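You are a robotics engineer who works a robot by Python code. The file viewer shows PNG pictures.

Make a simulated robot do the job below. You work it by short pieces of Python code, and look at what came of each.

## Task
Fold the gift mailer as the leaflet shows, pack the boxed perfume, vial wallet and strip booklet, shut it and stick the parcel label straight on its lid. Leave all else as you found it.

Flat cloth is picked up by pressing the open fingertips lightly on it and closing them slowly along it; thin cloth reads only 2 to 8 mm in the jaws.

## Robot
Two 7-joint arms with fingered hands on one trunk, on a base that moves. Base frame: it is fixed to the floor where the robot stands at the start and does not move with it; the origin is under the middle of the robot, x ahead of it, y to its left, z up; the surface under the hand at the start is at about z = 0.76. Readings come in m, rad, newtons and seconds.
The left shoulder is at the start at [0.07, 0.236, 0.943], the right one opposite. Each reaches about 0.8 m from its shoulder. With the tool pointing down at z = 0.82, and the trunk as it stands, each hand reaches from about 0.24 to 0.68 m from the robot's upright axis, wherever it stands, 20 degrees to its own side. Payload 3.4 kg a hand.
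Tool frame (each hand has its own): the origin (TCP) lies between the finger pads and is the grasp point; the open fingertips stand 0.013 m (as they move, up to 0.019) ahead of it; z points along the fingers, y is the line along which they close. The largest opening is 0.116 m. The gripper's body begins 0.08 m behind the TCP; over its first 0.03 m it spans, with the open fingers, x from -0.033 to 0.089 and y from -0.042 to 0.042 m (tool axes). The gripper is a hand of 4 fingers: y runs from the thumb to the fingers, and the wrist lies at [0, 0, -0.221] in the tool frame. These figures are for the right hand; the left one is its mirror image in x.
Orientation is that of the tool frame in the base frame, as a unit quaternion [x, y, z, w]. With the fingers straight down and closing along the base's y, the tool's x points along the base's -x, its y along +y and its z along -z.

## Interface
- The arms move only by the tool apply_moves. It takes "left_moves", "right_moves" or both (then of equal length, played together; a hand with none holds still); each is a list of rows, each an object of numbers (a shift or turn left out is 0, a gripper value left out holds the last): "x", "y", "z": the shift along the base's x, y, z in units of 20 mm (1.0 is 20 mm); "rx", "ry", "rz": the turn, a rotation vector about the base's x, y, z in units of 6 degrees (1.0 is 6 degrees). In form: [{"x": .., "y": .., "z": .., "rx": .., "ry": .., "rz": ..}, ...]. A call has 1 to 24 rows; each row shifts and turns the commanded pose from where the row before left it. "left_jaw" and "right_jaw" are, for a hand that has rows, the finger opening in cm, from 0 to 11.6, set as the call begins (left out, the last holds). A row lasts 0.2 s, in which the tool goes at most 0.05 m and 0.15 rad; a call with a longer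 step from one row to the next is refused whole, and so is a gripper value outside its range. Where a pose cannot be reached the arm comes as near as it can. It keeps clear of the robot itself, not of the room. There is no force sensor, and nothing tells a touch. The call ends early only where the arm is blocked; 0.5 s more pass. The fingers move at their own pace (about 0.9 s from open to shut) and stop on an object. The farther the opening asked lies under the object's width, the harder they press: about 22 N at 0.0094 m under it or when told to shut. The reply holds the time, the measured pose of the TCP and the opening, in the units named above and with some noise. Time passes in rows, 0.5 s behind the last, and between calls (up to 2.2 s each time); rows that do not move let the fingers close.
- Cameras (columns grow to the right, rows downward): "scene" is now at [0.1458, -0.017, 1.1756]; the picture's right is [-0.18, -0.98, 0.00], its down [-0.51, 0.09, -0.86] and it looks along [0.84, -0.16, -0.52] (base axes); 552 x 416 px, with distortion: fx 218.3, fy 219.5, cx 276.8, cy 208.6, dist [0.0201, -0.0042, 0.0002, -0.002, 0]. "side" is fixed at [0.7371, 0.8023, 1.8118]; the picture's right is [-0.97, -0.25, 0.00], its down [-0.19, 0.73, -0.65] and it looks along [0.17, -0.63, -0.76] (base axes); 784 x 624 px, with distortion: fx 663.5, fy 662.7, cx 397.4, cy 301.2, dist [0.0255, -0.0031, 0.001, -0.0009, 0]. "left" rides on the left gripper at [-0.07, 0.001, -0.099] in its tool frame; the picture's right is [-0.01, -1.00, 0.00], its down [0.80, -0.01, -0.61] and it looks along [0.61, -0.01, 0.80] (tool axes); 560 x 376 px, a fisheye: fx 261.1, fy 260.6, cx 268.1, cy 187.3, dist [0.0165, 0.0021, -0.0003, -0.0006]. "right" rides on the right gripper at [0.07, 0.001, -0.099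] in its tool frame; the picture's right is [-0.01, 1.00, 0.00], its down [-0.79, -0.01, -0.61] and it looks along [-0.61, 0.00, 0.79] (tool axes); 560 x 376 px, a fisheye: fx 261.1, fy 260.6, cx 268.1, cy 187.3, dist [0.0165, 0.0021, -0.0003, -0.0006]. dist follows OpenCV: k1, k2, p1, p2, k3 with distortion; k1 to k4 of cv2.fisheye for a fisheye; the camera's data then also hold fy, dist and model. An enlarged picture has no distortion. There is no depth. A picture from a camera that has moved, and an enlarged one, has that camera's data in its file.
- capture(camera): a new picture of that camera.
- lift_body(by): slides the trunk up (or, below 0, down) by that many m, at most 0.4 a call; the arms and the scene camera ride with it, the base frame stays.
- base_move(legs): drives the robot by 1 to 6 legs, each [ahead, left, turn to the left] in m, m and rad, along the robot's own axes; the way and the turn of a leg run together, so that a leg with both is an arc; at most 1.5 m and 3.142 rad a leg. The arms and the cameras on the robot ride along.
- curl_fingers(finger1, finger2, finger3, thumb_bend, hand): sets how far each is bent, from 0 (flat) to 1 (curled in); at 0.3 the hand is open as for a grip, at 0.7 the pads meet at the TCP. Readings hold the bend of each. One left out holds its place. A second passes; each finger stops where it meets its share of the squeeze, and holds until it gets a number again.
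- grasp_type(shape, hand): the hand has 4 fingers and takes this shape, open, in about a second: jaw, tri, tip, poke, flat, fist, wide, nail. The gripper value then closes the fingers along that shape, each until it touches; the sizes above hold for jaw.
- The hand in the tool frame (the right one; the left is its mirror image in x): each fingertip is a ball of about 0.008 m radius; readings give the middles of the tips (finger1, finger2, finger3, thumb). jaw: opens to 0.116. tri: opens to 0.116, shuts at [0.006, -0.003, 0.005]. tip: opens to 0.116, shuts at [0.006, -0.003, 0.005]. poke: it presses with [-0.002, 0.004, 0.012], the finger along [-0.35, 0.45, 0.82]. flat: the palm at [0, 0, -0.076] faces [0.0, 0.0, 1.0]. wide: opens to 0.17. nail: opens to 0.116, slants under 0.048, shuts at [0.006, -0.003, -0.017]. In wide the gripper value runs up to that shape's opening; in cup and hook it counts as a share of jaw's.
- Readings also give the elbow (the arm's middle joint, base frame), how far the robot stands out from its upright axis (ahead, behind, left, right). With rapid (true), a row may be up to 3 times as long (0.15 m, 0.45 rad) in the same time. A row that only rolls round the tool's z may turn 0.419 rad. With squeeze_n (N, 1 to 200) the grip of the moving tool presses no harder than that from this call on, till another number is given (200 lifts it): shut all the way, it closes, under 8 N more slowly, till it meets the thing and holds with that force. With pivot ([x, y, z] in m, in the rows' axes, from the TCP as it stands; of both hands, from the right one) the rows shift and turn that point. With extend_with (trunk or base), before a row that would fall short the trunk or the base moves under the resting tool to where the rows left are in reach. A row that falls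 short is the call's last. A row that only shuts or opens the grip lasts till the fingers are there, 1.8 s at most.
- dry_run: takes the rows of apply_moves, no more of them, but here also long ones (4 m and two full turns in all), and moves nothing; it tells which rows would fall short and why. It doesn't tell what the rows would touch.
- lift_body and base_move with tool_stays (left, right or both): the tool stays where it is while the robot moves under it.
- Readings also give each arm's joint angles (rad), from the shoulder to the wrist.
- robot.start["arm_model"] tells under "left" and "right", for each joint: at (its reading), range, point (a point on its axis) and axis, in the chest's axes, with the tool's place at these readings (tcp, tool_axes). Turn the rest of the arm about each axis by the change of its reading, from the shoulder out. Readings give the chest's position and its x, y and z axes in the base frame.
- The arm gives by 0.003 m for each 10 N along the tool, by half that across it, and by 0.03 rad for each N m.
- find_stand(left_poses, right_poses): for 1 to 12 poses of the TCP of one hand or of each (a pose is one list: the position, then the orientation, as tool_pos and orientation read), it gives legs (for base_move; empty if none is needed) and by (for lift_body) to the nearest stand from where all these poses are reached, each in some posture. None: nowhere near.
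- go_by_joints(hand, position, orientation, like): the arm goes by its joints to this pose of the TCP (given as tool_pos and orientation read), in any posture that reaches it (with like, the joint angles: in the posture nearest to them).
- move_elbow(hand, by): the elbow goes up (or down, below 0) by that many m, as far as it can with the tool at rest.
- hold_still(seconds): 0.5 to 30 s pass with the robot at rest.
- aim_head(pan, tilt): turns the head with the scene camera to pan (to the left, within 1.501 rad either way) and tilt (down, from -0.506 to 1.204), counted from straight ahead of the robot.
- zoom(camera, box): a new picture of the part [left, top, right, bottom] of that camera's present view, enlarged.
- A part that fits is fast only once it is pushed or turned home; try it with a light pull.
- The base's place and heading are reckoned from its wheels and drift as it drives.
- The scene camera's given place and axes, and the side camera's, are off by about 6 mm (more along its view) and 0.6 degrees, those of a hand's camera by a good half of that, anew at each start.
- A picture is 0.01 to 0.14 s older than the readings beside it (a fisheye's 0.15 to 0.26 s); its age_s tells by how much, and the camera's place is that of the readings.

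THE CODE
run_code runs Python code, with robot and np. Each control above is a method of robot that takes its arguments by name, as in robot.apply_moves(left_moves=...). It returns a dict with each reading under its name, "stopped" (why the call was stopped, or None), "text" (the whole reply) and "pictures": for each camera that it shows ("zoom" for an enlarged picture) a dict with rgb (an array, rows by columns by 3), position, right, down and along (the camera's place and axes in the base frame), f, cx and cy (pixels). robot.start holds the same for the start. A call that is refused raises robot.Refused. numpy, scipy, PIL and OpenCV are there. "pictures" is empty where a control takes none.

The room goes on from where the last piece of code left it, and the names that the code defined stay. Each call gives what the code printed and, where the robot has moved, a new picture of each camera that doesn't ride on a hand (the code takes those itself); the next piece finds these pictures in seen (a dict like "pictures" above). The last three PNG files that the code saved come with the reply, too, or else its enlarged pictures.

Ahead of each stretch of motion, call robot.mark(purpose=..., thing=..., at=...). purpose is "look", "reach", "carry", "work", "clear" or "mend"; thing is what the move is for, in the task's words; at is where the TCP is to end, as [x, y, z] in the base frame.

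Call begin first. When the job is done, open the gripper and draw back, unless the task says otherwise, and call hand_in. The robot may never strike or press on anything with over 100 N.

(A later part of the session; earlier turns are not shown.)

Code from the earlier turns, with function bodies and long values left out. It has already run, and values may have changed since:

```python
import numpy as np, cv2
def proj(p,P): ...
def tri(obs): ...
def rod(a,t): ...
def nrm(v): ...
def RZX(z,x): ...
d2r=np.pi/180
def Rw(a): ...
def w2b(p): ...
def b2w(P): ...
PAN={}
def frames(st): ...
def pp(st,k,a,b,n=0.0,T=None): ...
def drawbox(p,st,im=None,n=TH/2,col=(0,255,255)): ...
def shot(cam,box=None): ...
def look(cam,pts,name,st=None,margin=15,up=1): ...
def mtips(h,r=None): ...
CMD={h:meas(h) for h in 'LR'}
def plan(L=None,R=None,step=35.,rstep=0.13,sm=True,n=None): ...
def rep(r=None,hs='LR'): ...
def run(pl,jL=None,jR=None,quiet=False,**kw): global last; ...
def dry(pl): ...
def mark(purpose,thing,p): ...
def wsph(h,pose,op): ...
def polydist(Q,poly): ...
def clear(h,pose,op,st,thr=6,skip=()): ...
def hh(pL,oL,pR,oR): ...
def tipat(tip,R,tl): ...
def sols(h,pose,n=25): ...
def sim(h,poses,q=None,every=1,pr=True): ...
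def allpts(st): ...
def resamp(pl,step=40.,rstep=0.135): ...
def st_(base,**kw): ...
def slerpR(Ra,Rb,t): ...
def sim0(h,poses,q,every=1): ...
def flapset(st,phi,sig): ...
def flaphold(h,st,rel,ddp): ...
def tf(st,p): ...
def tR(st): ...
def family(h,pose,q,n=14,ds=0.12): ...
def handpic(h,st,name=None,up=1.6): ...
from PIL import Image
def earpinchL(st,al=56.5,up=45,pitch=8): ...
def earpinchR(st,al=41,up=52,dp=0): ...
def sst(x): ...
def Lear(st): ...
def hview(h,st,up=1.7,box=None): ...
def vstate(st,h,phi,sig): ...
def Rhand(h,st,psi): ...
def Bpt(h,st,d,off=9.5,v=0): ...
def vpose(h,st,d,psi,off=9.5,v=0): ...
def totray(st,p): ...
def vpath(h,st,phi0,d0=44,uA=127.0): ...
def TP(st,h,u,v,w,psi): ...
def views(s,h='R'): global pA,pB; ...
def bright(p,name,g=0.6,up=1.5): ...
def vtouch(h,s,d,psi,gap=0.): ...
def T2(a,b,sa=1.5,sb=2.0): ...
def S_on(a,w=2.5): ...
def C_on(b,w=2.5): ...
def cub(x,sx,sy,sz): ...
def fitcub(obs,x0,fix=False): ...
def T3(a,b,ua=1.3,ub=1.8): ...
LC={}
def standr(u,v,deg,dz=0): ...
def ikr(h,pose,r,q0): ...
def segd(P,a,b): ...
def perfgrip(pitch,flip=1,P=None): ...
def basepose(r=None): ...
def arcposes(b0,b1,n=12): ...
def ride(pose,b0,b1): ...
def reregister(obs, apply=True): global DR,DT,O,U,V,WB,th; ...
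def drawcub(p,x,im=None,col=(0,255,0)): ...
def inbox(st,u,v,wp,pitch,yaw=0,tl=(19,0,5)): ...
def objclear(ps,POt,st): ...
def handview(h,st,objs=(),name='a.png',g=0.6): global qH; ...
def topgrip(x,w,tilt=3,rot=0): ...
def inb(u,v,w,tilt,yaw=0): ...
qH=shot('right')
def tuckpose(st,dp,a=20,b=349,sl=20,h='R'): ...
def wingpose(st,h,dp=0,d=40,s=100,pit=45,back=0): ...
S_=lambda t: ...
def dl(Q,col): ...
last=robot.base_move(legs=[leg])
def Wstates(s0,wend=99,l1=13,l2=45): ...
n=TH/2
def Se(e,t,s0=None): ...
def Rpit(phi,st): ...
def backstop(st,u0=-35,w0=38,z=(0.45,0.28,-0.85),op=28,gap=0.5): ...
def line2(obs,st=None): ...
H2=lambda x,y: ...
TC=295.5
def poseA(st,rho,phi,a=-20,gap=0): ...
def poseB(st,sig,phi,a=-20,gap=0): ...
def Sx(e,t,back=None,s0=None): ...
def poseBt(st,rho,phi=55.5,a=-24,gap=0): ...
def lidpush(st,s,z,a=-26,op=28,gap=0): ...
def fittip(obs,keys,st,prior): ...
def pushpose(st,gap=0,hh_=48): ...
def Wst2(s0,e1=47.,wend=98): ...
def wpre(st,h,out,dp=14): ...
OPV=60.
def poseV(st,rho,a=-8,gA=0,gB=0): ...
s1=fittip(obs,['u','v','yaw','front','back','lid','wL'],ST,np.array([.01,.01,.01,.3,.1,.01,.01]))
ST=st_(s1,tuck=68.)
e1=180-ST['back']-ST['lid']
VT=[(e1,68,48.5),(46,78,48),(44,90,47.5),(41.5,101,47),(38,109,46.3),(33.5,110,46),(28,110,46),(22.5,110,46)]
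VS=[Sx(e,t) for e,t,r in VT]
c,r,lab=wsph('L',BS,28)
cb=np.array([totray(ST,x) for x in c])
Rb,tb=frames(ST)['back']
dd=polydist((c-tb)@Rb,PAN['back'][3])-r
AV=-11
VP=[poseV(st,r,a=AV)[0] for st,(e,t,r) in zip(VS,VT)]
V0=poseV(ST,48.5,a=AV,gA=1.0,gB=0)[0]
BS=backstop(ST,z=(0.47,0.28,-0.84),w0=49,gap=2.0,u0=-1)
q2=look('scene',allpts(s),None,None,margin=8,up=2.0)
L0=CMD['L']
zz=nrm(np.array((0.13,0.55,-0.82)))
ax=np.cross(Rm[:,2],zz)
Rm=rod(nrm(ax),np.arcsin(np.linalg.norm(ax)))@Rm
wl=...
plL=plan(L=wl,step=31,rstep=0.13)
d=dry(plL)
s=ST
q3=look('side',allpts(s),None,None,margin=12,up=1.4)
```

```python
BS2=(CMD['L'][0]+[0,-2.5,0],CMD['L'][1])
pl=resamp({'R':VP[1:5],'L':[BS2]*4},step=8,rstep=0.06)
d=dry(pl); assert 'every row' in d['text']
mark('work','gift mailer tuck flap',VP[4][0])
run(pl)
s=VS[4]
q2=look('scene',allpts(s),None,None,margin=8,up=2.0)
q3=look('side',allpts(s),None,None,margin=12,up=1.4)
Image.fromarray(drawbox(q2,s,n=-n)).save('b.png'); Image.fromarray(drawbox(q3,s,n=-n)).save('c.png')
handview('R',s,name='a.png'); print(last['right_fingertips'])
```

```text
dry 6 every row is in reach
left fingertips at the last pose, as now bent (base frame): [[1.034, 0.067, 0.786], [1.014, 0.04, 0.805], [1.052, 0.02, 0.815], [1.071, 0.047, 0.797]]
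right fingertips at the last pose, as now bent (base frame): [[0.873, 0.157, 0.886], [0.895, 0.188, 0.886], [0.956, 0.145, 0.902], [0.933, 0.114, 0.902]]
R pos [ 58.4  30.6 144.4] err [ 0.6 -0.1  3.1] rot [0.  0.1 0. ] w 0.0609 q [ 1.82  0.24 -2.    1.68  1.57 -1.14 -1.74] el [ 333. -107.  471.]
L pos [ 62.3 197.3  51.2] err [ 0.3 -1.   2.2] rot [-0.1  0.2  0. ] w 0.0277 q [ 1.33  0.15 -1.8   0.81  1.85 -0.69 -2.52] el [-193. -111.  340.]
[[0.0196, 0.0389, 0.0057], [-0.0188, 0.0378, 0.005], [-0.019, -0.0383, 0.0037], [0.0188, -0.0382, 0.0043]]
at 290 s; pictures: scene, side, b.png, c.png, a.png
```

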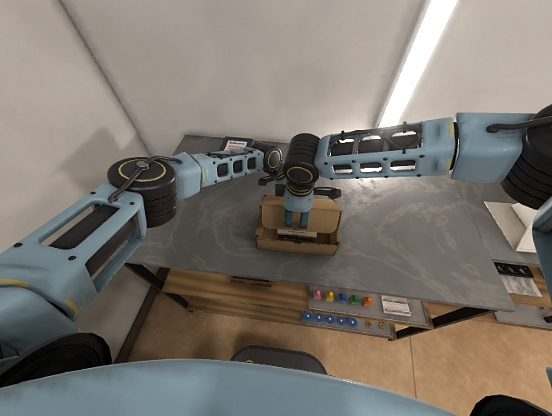

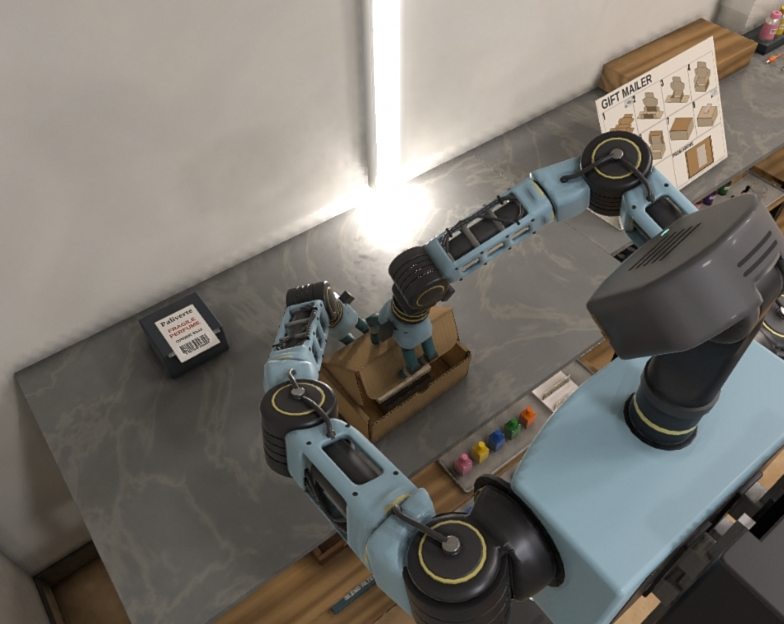

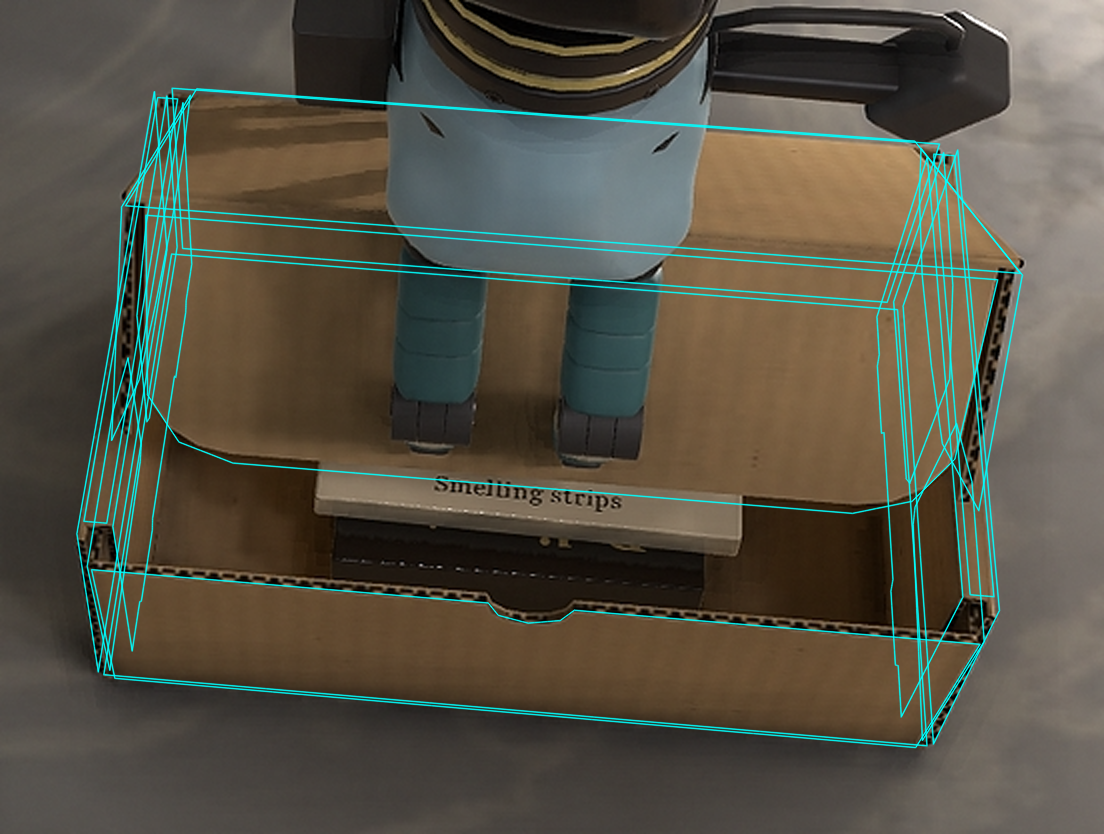

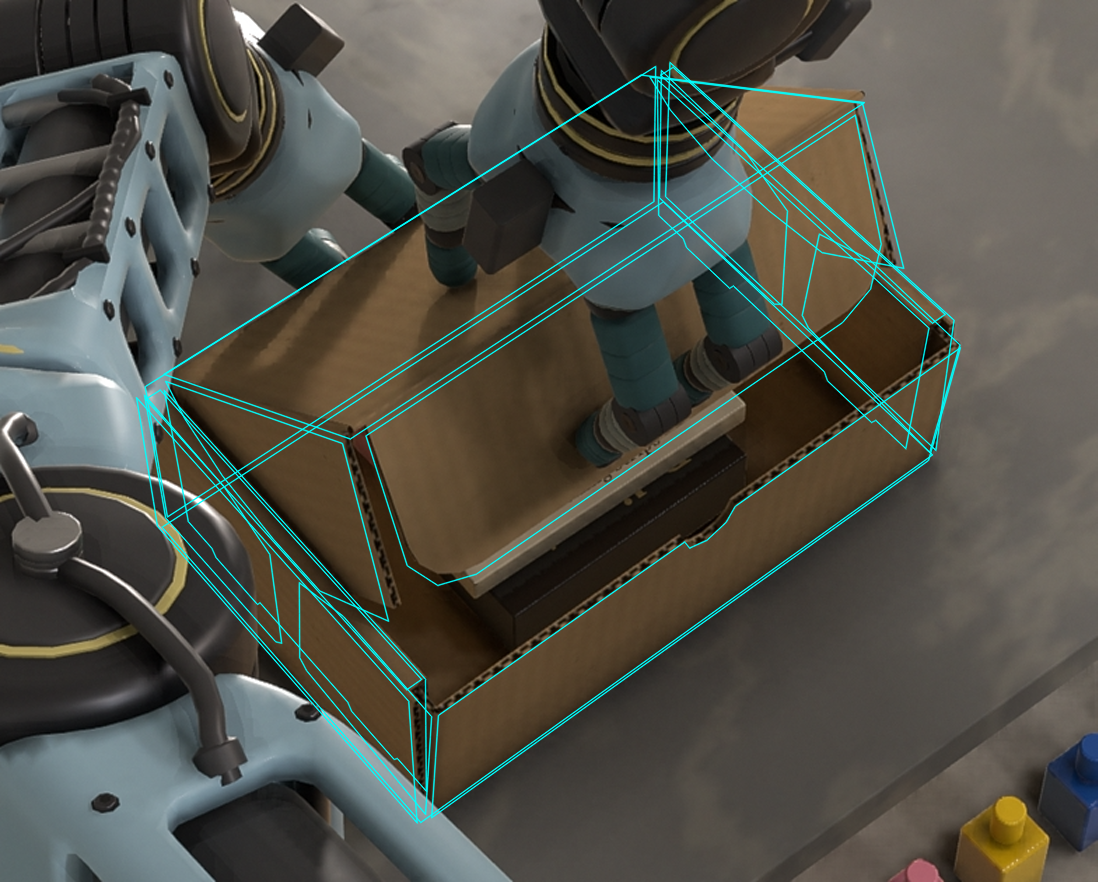

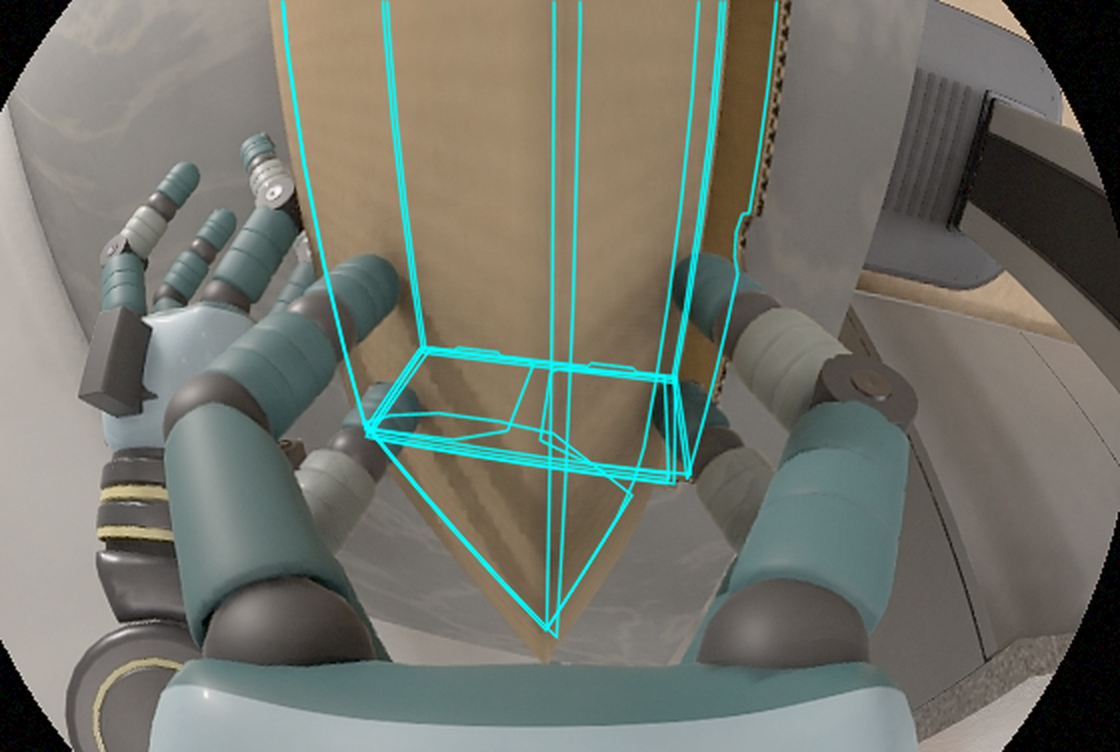

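```python
pl=resamp({'R':VP[5:]},step=8,rstep=0.06)
d=dry(pl); assert 'every row' in d['text']
mark('work','gift mailer lid',VP[-1][0])
run(pl)
s=VS[-1]
q2=look('scene',allpts(s),None,None,margin=8,up=2.0)
q3=look('side',allpts(s),None,None,margin=12,up=1.4)
Image.fromarray(q2['rgb']).save('b.png'); Image.fromarray(drawbox(q3,s,n=-n)).save('c.png')
handview('R',s,name='a.png'); print(last['right_fingertips'])
```

```text
dry 5 every row is in reach
right fingertips at the last pose, as now bent (base frame): [[0.867, 0.162, 0.847], [0.89, 0.192, 0.848], [0.945, 0.153, 0.883], [0.923, 0.122, 0.882]]
R pos [ 59.2  18.1 114.3] err [ 1.  -1.5  2.1] rot [-0.2  0.3  0.2] w 0.0602 q [ 1.84  0.2  -2.14  1.9   1.14 -1.06 -1.31] el [ 324. -105.  474.]
[[0.0196, 0.0378, 0.0051], [-0.0188, 0.0378, 0.005], [-0.019, -0.0383, 0.0037], [0.0184, -0.0389, 0.0032]]
at 291 s; pictures: scene, side, b.png, c.png, a.png
```

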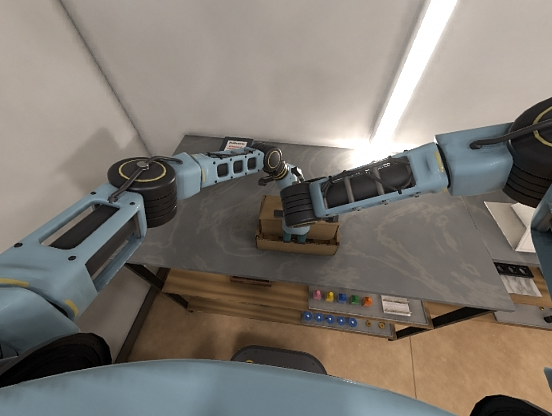

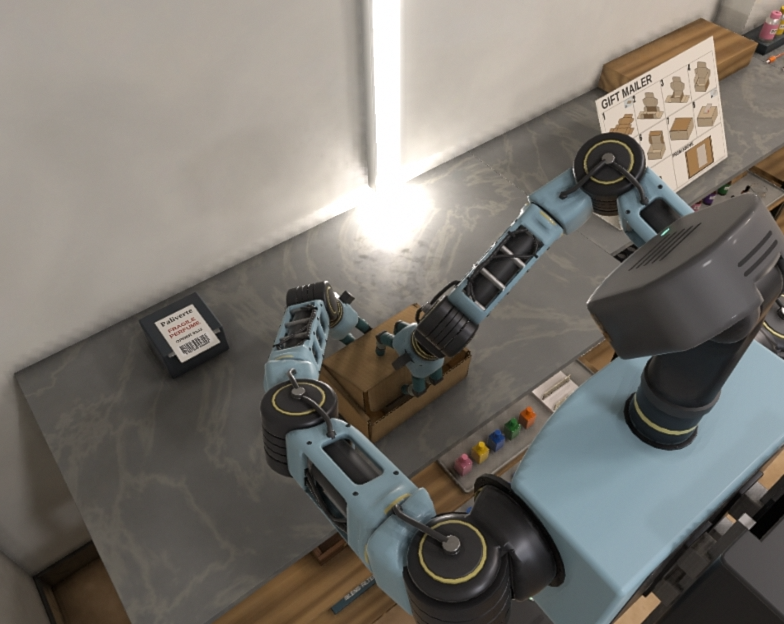

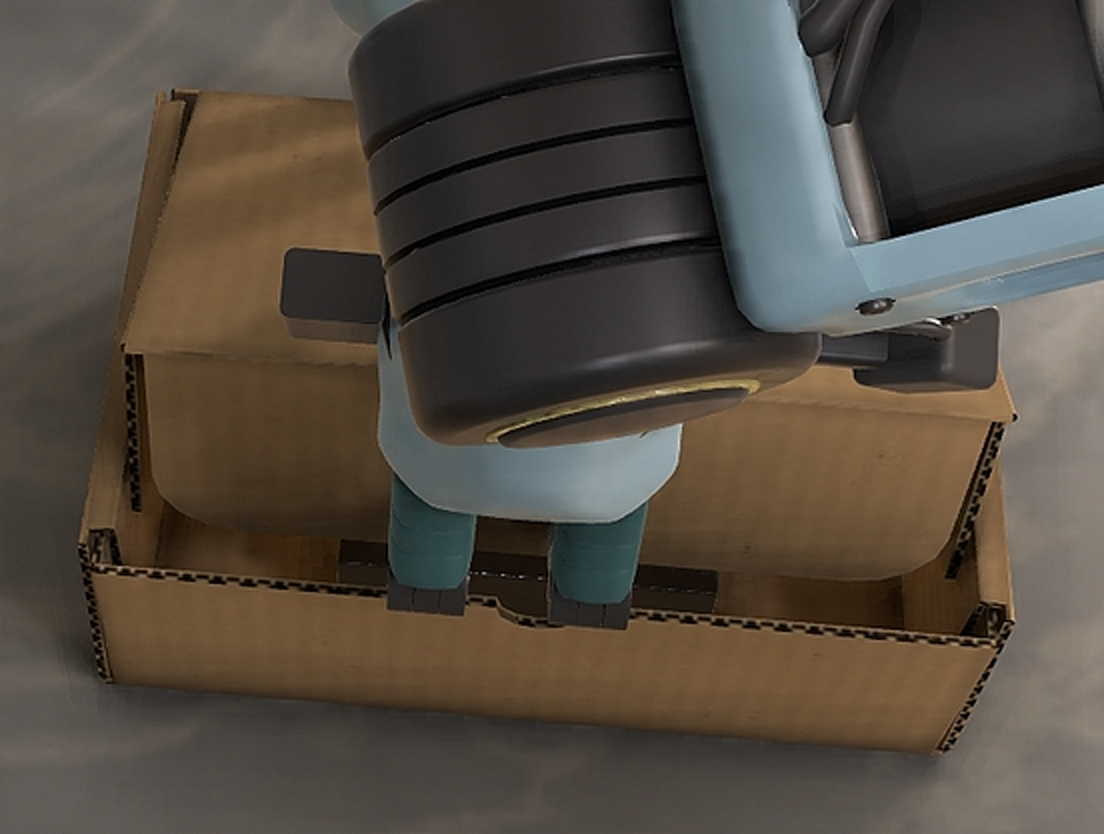

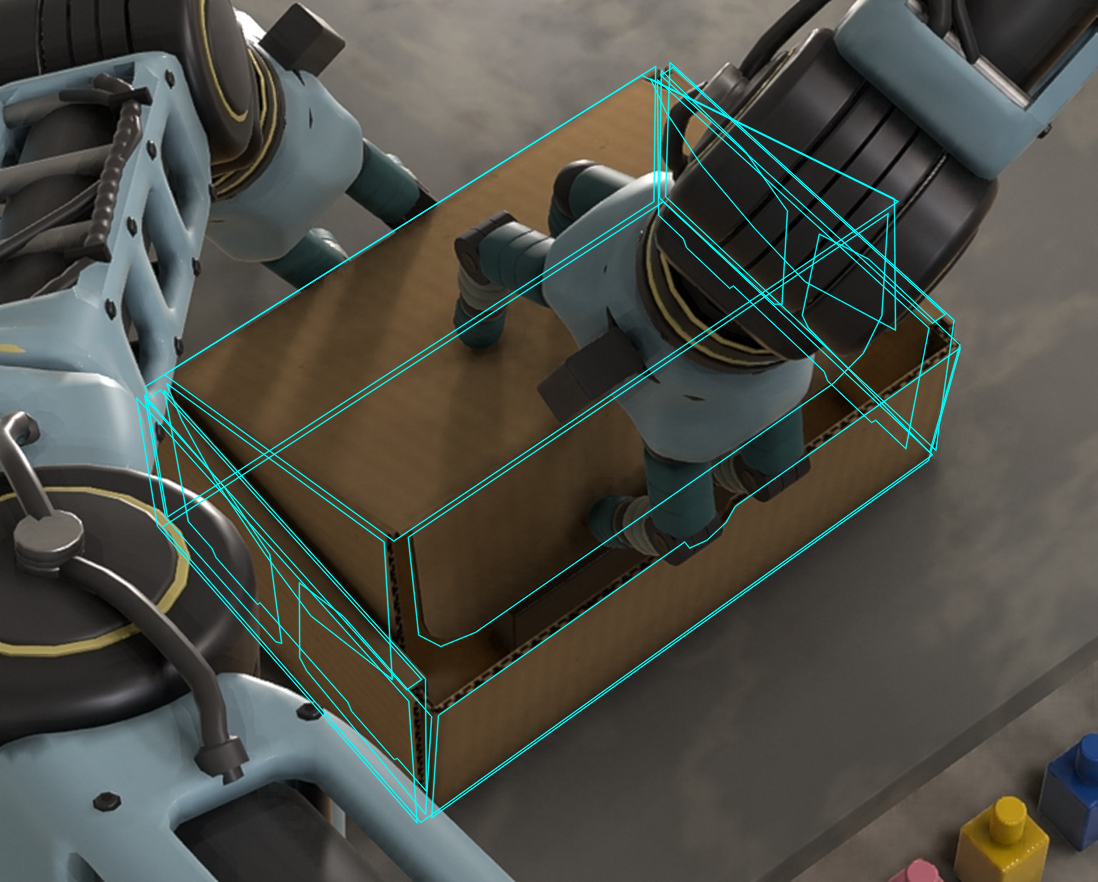

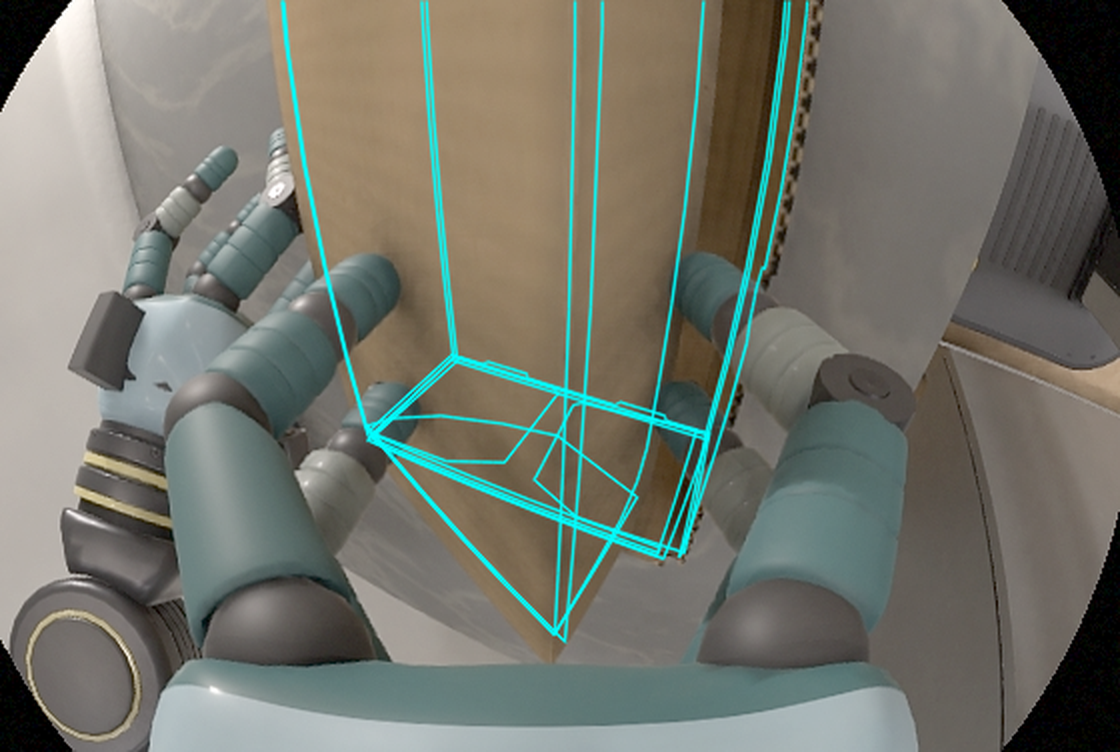

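```python
def tuckfree(e):
    lo,hi=80,115
    for _ in range(20):
        m=(lo+hi)/2; st=Sx(e,m); Rf,tf_=frames(st)['front']
        if ((pp(st,'tuck',0,370,-n)-tf_)@Rf)[2]<n: lo=m
        else: hi=m
    return m
CT=[(19,71,56.5),(14.5,79,58),(9,86,59.5),(4,91,60.5),(0,94,61.5),(-2.8,96,62)]
CS=[Sx(e,tuckfree(e)) for e,phi,sg in CT]; CP=[poseB(st,sg,phi,a=AV) for st,(e,phi,sg) in zip(CS,CT)]
for st,ps in zip(CS,CP): print(round(st['tuck']),ps[0].round(0),clear('R',ps,OPV,st,12),hh(CMD['L'],28,ps,OPV)[0])
pl=resamp({'R':CP},step=7,rstep=0.075)
d=dry(pl); assert 'every row' in d['text']
mark('work','gift mailer lid',CP[-1][0])
run(pl)
s=Sx(0,tuckfree(0))
q2=look('scene',allpts(s),None,None,margin=8,up=2.0)
q3=look('side',allpts(s),None,None,margin=12,up=1.4)
Image.fromarray(q2['rgb']).save('b.png'); Image.fromarray(q3['rgb']).save('c.png')
handview('R',None,name='a.png'); print(last['right_fingertips'],[totray(ST,t).round(1) for t in mtips('R')])
```

```text
93 [ 58.  17. 112.] {'front': (9.9, 'tip'), 'lid': (0.0, 'tip'), 'tuck': (-5.8, 'tip')} 64.1
92 [ 58.  15. 110.] {'front': (9.4, 'nail'), 'lid': (-0.2, 'nail'), 'tuck': (0.0, 'tip')} 59.9
90 [ 58.  14. 107.] {'front': (9.3, 'nail'), 'lid': (-1.1, 'nail'), 'tuck': (3.1, 'tip')} 55.3
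87 [ 58.  14. 103.] {'front': (8.6, 'nail'), 'lid': (-1.6, 'nail'), 'tuck': (5.1, 'tip')} 51.3
84 [ 58.  14. 100.] {'front': (7.0, 'nail'), 'lid': (-1.8, 'nail'), 'tuck': (10.1, 'tip')} 48.9
81 [58. 15. 97.] {'front': (5.8, 'nail'), 'lid': (-1.9, 'nail')} 47.7
dry 8 every row is in reach
right fingertips at the last pose, as now bent (base frame): [[0.859, 0.168, 0.853], [0.881, 0.199, 0.853], [0.942, 0.154, 0.846], [0.92, 0.124, 0.846]]
R pos [ 59.3  13.8 100.6] err [ 0.8 -1.1  3.7] rot [ 0.5  0.4 -0. ] w 0.0591 q [ 1.65  0.18 -1.97  1.41  1.82 -1.24 -2.02] el [312. -99. 427.]
[[0.0196, 0.0378, 0.0051], [-0.0194, 0.0383, 0.004], [-0.0195, -0.0364, 0.0047], [0.0182, -0.0381, 0.0055]] [array([  9.4, -78.6,  99. ]), array([-29.6, -79. , 100.4]), array([-29.7,  -4.7,  92.6]), array([ 8. , -3.1, 91.4])]
at 294 s; pictures: scene, side, b.png, c.png, a.png
```

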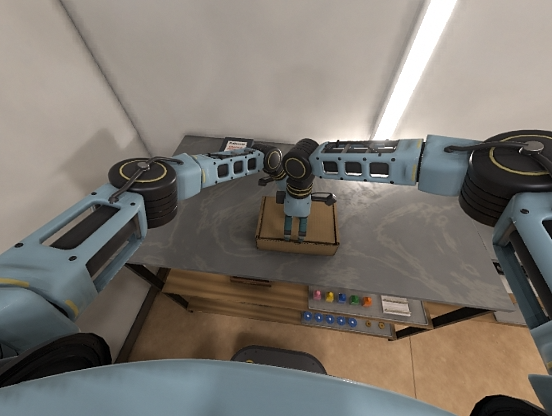

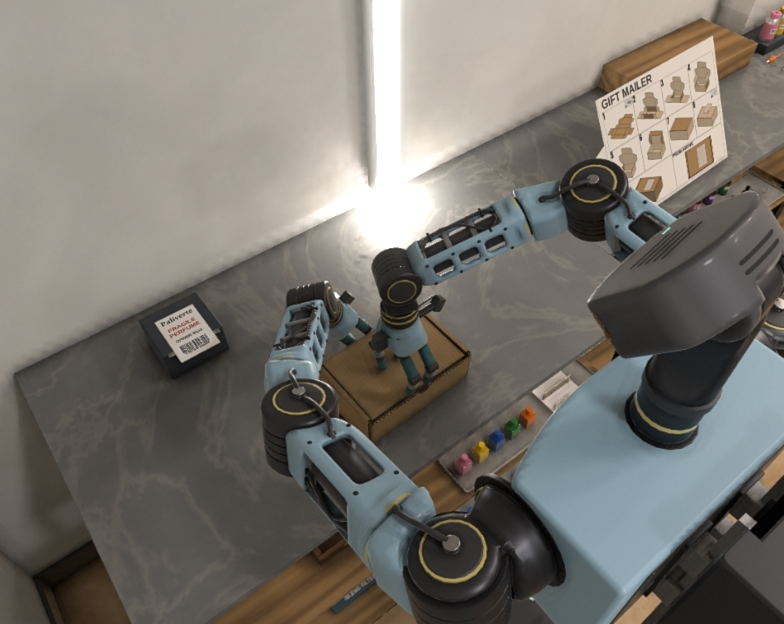

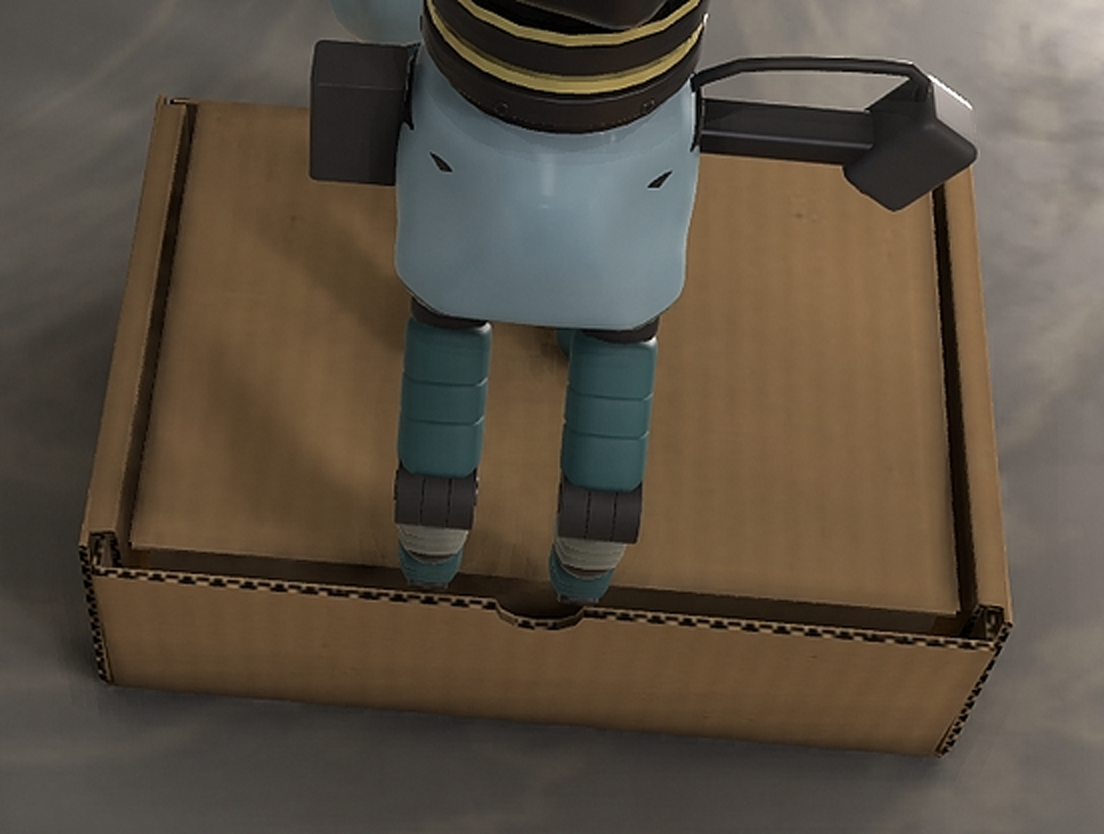

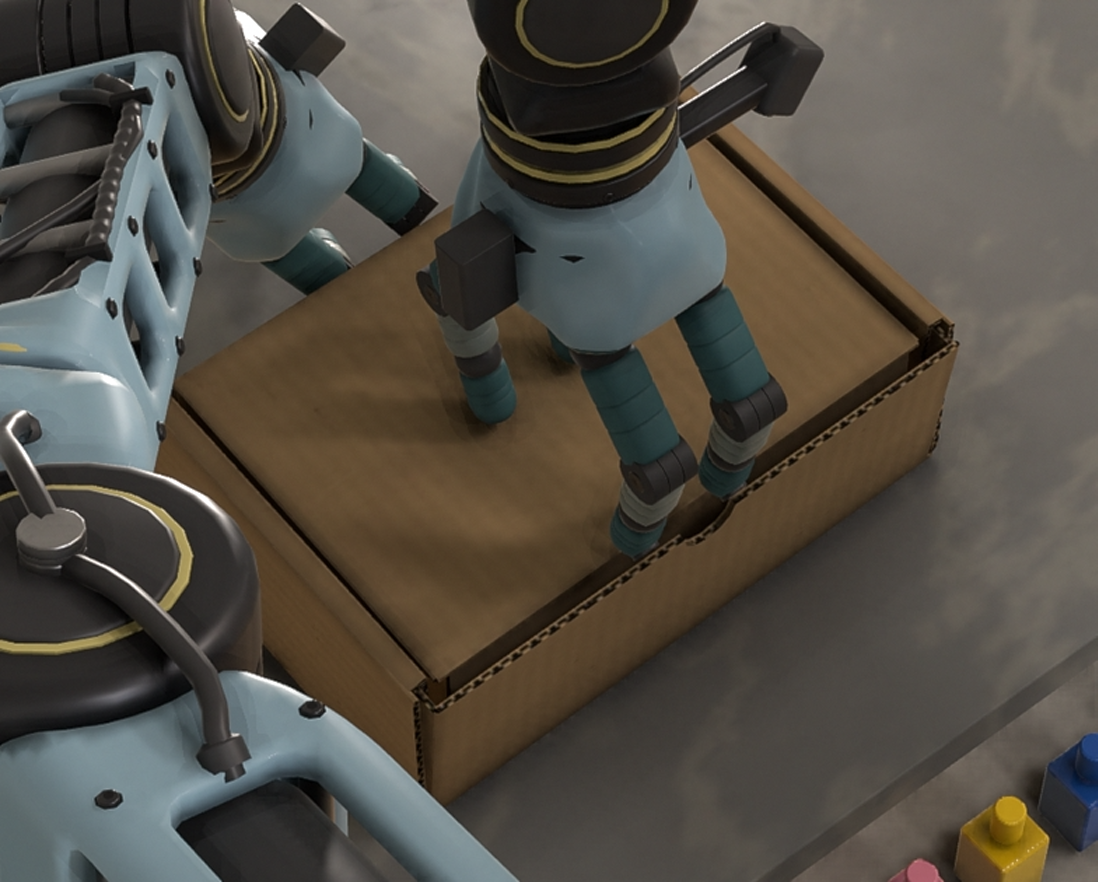

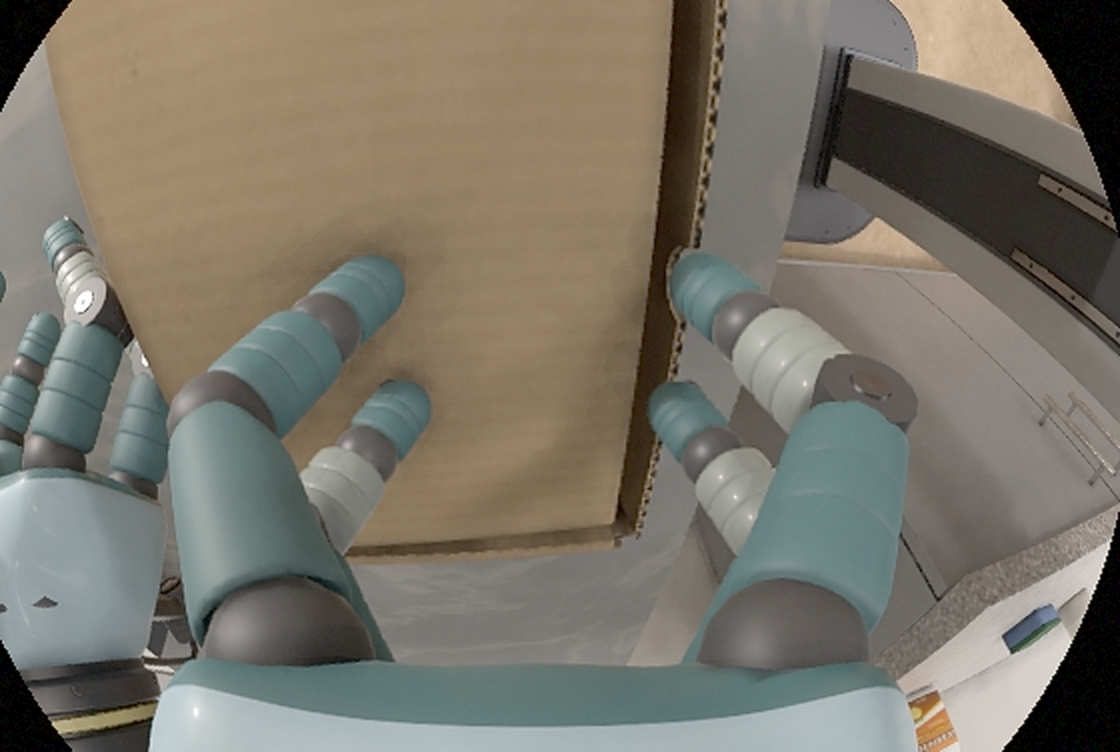

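```python
def T3(*obs): 
    x,r=tri(list(obs)); return totray(ST,b2w(x)).round(1),r
print('lid FL',T3((q2,(131,543)),(q3,(437,681)),(qH,H2(616,523))))
print('lid FR',T3((q2,(957,613)),(q3,(920,343))))
print('front L',T3((q2,(88,569)),(q3,(433,708)),(qH,H2(638,536))))
print('front R',T3((q2,(999,647)),(q3,(956,345))))
print('edge',line2([(q2,(250,557)),(q2,(800,600)),(q3,(550,596)),(q3,(850,391)),(qH,H2(670,40)),(qH,H2(630,450))]))
print('wall',line2([(q2,(250,582)),(q2,(800,630)),(q3,(550,622)),(q3,(850,417)),(qH,H2(718,40)),(qH,H2(653,470))]))
```

```text
lid FL (array([-105.9,  -73.8,   80.4]), [0.0006, 0.0005, 0.0008])
lid FR (array([104.6, -73.8,  79.6]), [0.0001, 0.0001])
front L (array([-114.4,  -83.2,   83. ]), [0.0008, 0.0007, 0.0001])
front R (array([115.2, -81. ,  76.9]), [0.0001, 0.0001])
edge (array([-73.3,  79.1]), [1.0, 0.3, -1.3, -0.1, -0.9, 0.9])
wall (array([-82.8,  82.4]), [0.5, 1.0, -1.6, -0.0, -0.1, 0.2])
at 294 s; pictures: none, as the robot has not moved
```

```python
p=shot('side',[590,30,730,230]); Image.fromarray(p['rgb']).resize((int(p['rgb'].shape[1]*1.5),int(p['rgb'].shape[0]*1.5)),Image.LANCZOS).save('a.png')
p=shot('side',[630,125,730,205]); Image.fromarray(p['rgb']).save('b.png')
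import glob,os
print(sorted([(f,os.path.getsize(f)) for f in glob.glob('*.png')])[:60])
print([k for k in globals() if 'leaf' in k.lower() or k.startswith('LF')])
```

```text
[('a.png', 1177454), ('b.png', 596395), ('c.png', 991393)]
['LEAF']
at 294 s; pictures: a.png, b.png
```

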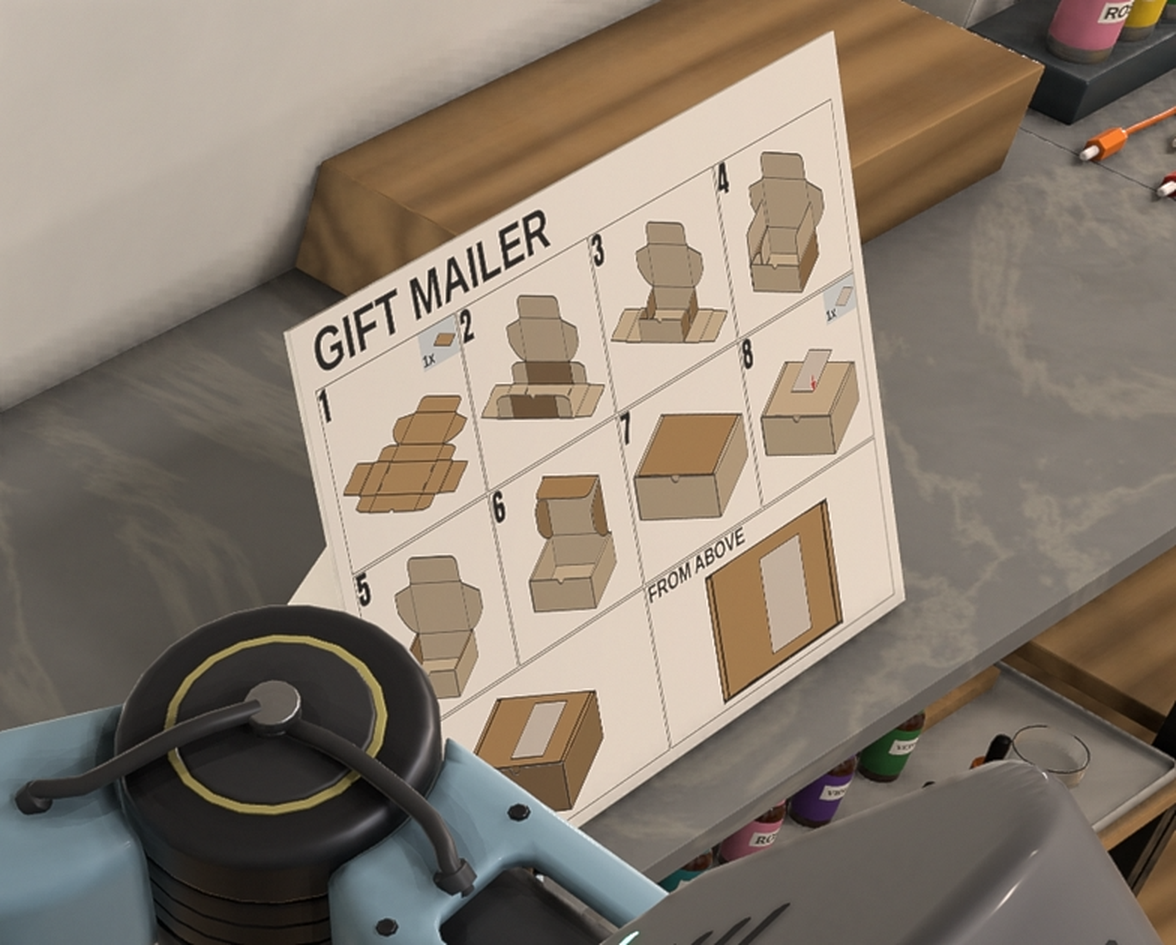

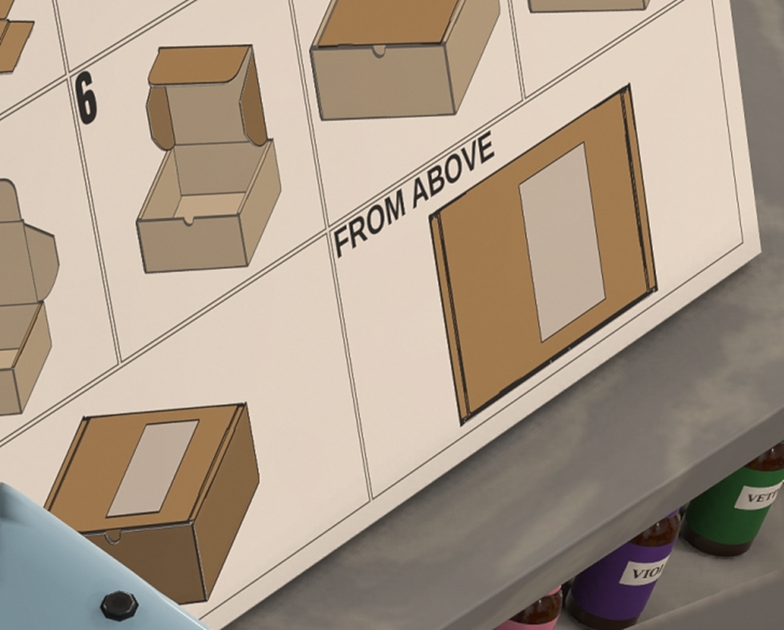

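```python
Hh=cv2.getPerspectiveTransform(np.float32([(430,216),(630,85),(657,291),(461,425)]),np.float32([(-118.5,77),(118.5,77),(118.5,-77),(-118.5,-77)]))
c=cv2.perspectiveTransform(np.float32([[(519,184),(584,142),(605,298),(542,342)]]),Hh)[0]; print(c.round(1),c.mean(0))
pts=[LC[k] for k in ('BL','BR','FR','FL','disp FL bot','disp FR bot')]
q1=look('side',pts,'a.png',None,margin=10,up=1.3)
q4=look('scene',pts,'b.png',None,margin=10,up=1.6)
for k in ('BL','BR','FR','FL'): print(k,proj(q1,w2b(LC[k])).round(1),proj(q4,w2b(LC[k])).round(1))
```

```text
[[-18.5  59.4]
 [ 58.9  58.9]
 [ 58.8 -57.3]
 [-17.7 -58. ]] [20.3726  0.7483]
BL [[190.2 248.7]] [[351.6 131.2]]
BR [[511.   87.1]] [[602.  151.6]]
FR [[750.4 414.6]] [[516.5 409.5]]
FL [[421.9 592.4]] [[245.9 385.8]]
at 294 s; pictures: a.png, b.png
```

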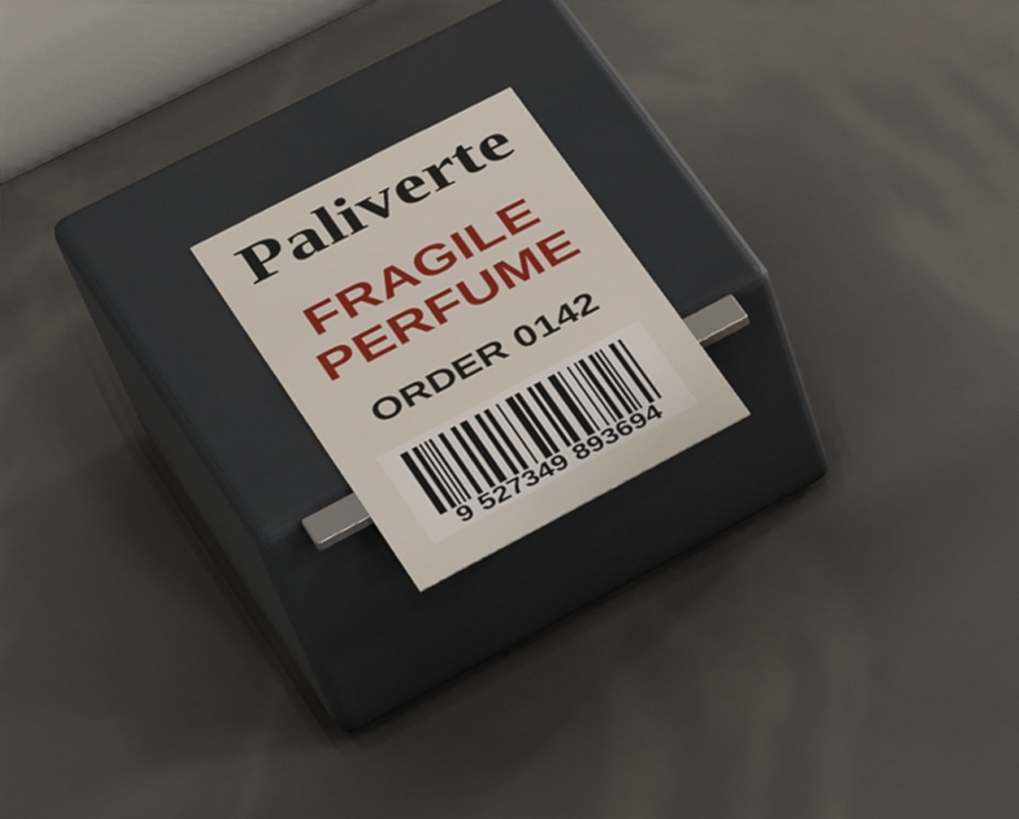

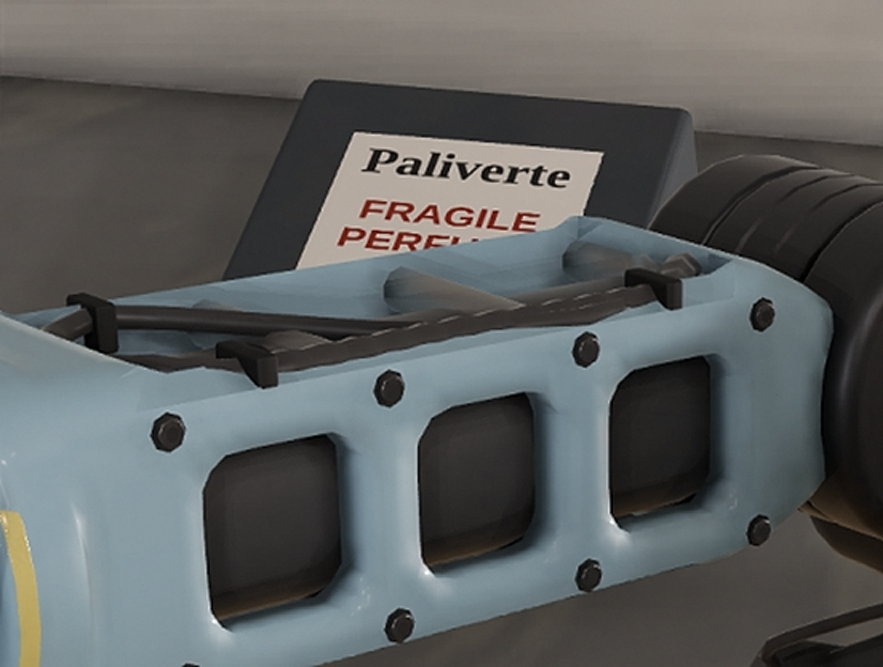

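```python
ST=st_(Sx(-1.5,82),v=ST['v']-0.3)
print('L now',CMD['L'][0].round(0))
def Rlab(pit,yaw=0): return Rw(yaw)@RZX([0,np.cos(pit*d2r),-np.sin(pit*d2r)],[1,0,0])
LP=tipat(np.array([-199,291.5,77.]),Rlab(20),(0,0,5))
Lpre=(LP[0]+[0,-42,3],LP[1])
L0=CMD['L']
def dispclear(ps,op):
    c,r,lab=wsph('L',ps,op); o=[]
    for lo,hi in (([-262,312,0],[-138,435,75]),([-250,303,72],[-148,314,76.5])):
        d=np.linalg.norm(np.maximum(np.maximum(np.array(lo)-c,c-np.array(hi)),0),axis=1)-r; i=d.argmin(); o.append((round(float(d[i]),1),str(lab[i])))
    return o
print(dispclear(LP,24),dispclear(LP,0),clear('L',LP,24,ST,30))
for mid in (None,(0.1,0.5,-0.86),(0.45,0.8,-0.35)):
    Rm=slerpR(L0[1],LP[1],0.5)
    if mid: zz=nrm(np.array(mid)); ax=np.cross(Rm[:,2],zz); Rm=rod(nrm(ax),np.arcsin(np.linalg.norm(ax)))@Rm
    wl=[(L0[0]+[-25,16,25],L0[1]),(np.array([-110,215,115.]),Rm),(np.array([-195,218,92.]),slerpR(Rm,LP[1],0.9)),Lpre]
    pl=plan(L=wl,step=32,rstep=0.125)
    print(mid,len(pl['L']),[(i,c) for i,c in enumerate([clear('L',ps,28,ST,10) for ps in pl['L']]) if c]); Q=sim('L',pl['L']+[LP],every=2)
sols('L',LP)
PLACE=tipat(tf(ST,[20.4,-46,104]),Rlab(32,ST['yaw']),(0,0,5)); print(clear('L',PLACE,0,ST,20))
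sols('L',PLACE)
```

```text
L now [ 62. 198.  49.]
[(16.3, 'tip'), (11.0, 'tip')] [(10.0, 'nail'), (2.1, 'nail')] {}
None 11 []
0 [ 1.33  0.19 -1.73  0.79  1.82 -0.73 -2.57] m 0.43 el [-204. -110.  346.] 
2 [ 1.41  0.41 -1.8   1.12  1.55 -0.62 -2.32] m 0.68 el [-264. -118.  367.] 
4 [ 1.47  0.6  -1.88  1.37  1.11 -0.55 -1.97] m 0.68 el [-312. -136.  382.] 
6 [ 1.38  0.75 -1.83  1.53  0.56 -0.59 -1.68] m 0.74 el [-347. -162.  368.] 
8 [ 1.19  0.83 -1.7   1.56  0.05 -0.64 -1.46] m 0.87 el [-363. -186.  335.] 
10 [ 1.02  0.75 -1.59  1.35 -0.36 -0.63 -1.26] m 0.98 el [-346. -189.  301.] 
11 [ 1.04  0.6  -1.56  1.08 -0.37 -0.5  -1.26] m 1.00 el [-313. -167.  295.] 
(0.1, 0.5, -0.86) 12 []
0 [ 1.33  0.18 -1.73  0.78  1.83 -0.74 -2.58] m 0.42 el [-202. -110.  346.] 
2 [ 1.41  0.34 -1.77  1.01  1.62 -0.75 -2.4 ] m 0.61 el [-247. -113.  368.] 
4 [ 1.49  0.49 -1.84  1.22  1.37 -0.77 -2.2 ] m 0.73 el [-287. -123.  387.] 
6 [ 1.49  0.65 -1.89  1.43  0.95 -0.73 -1.92] m 0.68 el [-325. -143.  389.] 
8 [ 1.36  0.77 -1.84  1.54  0.41 -0.7  -1.63] m 0.73 el [-351. -166.  364.] 
10 [ 1.15  0.82 -1.71  1.51 -0.14 -0.69 -1.35] m 0.85 el [-361. -188.  327.] 
12 [ 1.07  0.6  -1.62  1.08 -0.36 -0.51 -1.22] m 0.95 el [-313. -164.  299.] 
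(0.45, 0.8, -0.35) 12 []
0 [ 1.33  0.2  -1.73  0.81  1.82 -0.72 -2.57] m 0.43 el [-207. -111.  345.] 
2 [ 1.36  0.47 -1.78  1.17  1.54 -0.47 -2.37] m 0.64 el [-279. -126.  356.] 
4 [ 1.31  0.66 -1.77  1.38  0.98 -0.27 -1.98] m 0.79 el [-327. -152.  350.] 
6 [ 0.99  0.8  -1.41  1.48  0.35 -0.27 -1.76] m 1.03 el [-358. -198.  304.] 
8 [ 0.73  0.82 -1.13  1.53 -0.05 -0.36 -1.69] m 0.99 el [-363. -230.  271.] 
10 [ 0.66  0.78 -1.06  1.5  -0.27 -0.54 -1.67] m 1.02 el [-355. -235.  256.] 
12 [ 0.79  0.55 -1.07  1.08 -0.35 -0.43 -1.68] m 0.95 el [-302. -192.  251.] 
   [ 0.91  0.59 -1.32  1.08 -0.37 -0.47 -1.45] m 0.99 el [-310. -179.  273.]
   [ 0.66  0.47 -0.8   1.08 -0.3  -0.39 -1.97] m 0.87 el [-286. -204.  228.]
   [ 0.52 -0.2   0.38  1.08  0.28 -0.38  2.47] m 0.21 el [-138. -217.  195.]
   [ 1.44 -0.39  2.35  1.08  0.18 -0.66  0.72] m 0.01 el [ -95. -119.  362.]
   [ 0.74  0.52 -0.98  1.08  2.8   0.42  1.37] m 0.06 el [-297. -196.  243.]
   [ 0.5  -0.15  0.29  1.08 -2.89  0.37 -0.56] m -0.03 el [-149. -220.  191.]
   [ 1.06  0.6  -1.59  1.08  2.78  0.51  1.91] m 0.09 el [-313. -165.  297.]
{'front': (4.5, 'fing'), 'lid': (7.3, 'fing'), 'tuck': (8.5, 'fing')}
   [ 0.31  0.11 -1.18  1.88 -0.62 -1.51 -1.98] m 0.49 el [-184. -282.  157.]
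   [ 1.27  0.1  -1.97  1.88  0.21 -1.7  -1.13] m 0.30 el [-184. -116.  324.]
   [ 0.01 -0.06 -0.95  1.88  2.3   1.31  0.93] m 0.34 el [-141. -356.  144.]
   [ 0.82  0.2  -1.6   1.88 -0.2  -1.7  -1.55] m 0.30 el [-208. -176.  228.]
   [ 1.53 -0.04 -2.17  1.88 -2.69  1.61  2.27] m 0.18 el [-147. -103.  388.]
at 294 s; pictures: none, as the robot has not moved
```

```python
mark('clear','gift mailer lid',CMD['R'][0]+[4,2,22])
run({'R':[(CMD['R'][0]+[0,0,7],CMD['R'][1]),(CMD['R'][0]+[4,2,22],CMD['R'][1])]})
s=ST
q2=look('scene',allpts(s),None,None,margin=8,up=2.0)
q3=look('side',allpts(s),None,None,margin=12,up=1.4)
Image.fromarray(q2['rgb']).save('b.png'); Image.fromarray(q3['rgb']).save('c.png')
handview('R',None,name='a.png')
```

```text
R pos [ 62.8  16.1 117.9] err [ 0.4 -0.8 -1. ] rot [-0.1  0.5 -0.1] w 0.0604 q [ 1.68  0.2  -1.94  1.42  1.83 -1.28 -2.03] el [ 320. -102.  435.]
at 295 s; pictures: scene, side, b.png, c.png, a.png
```

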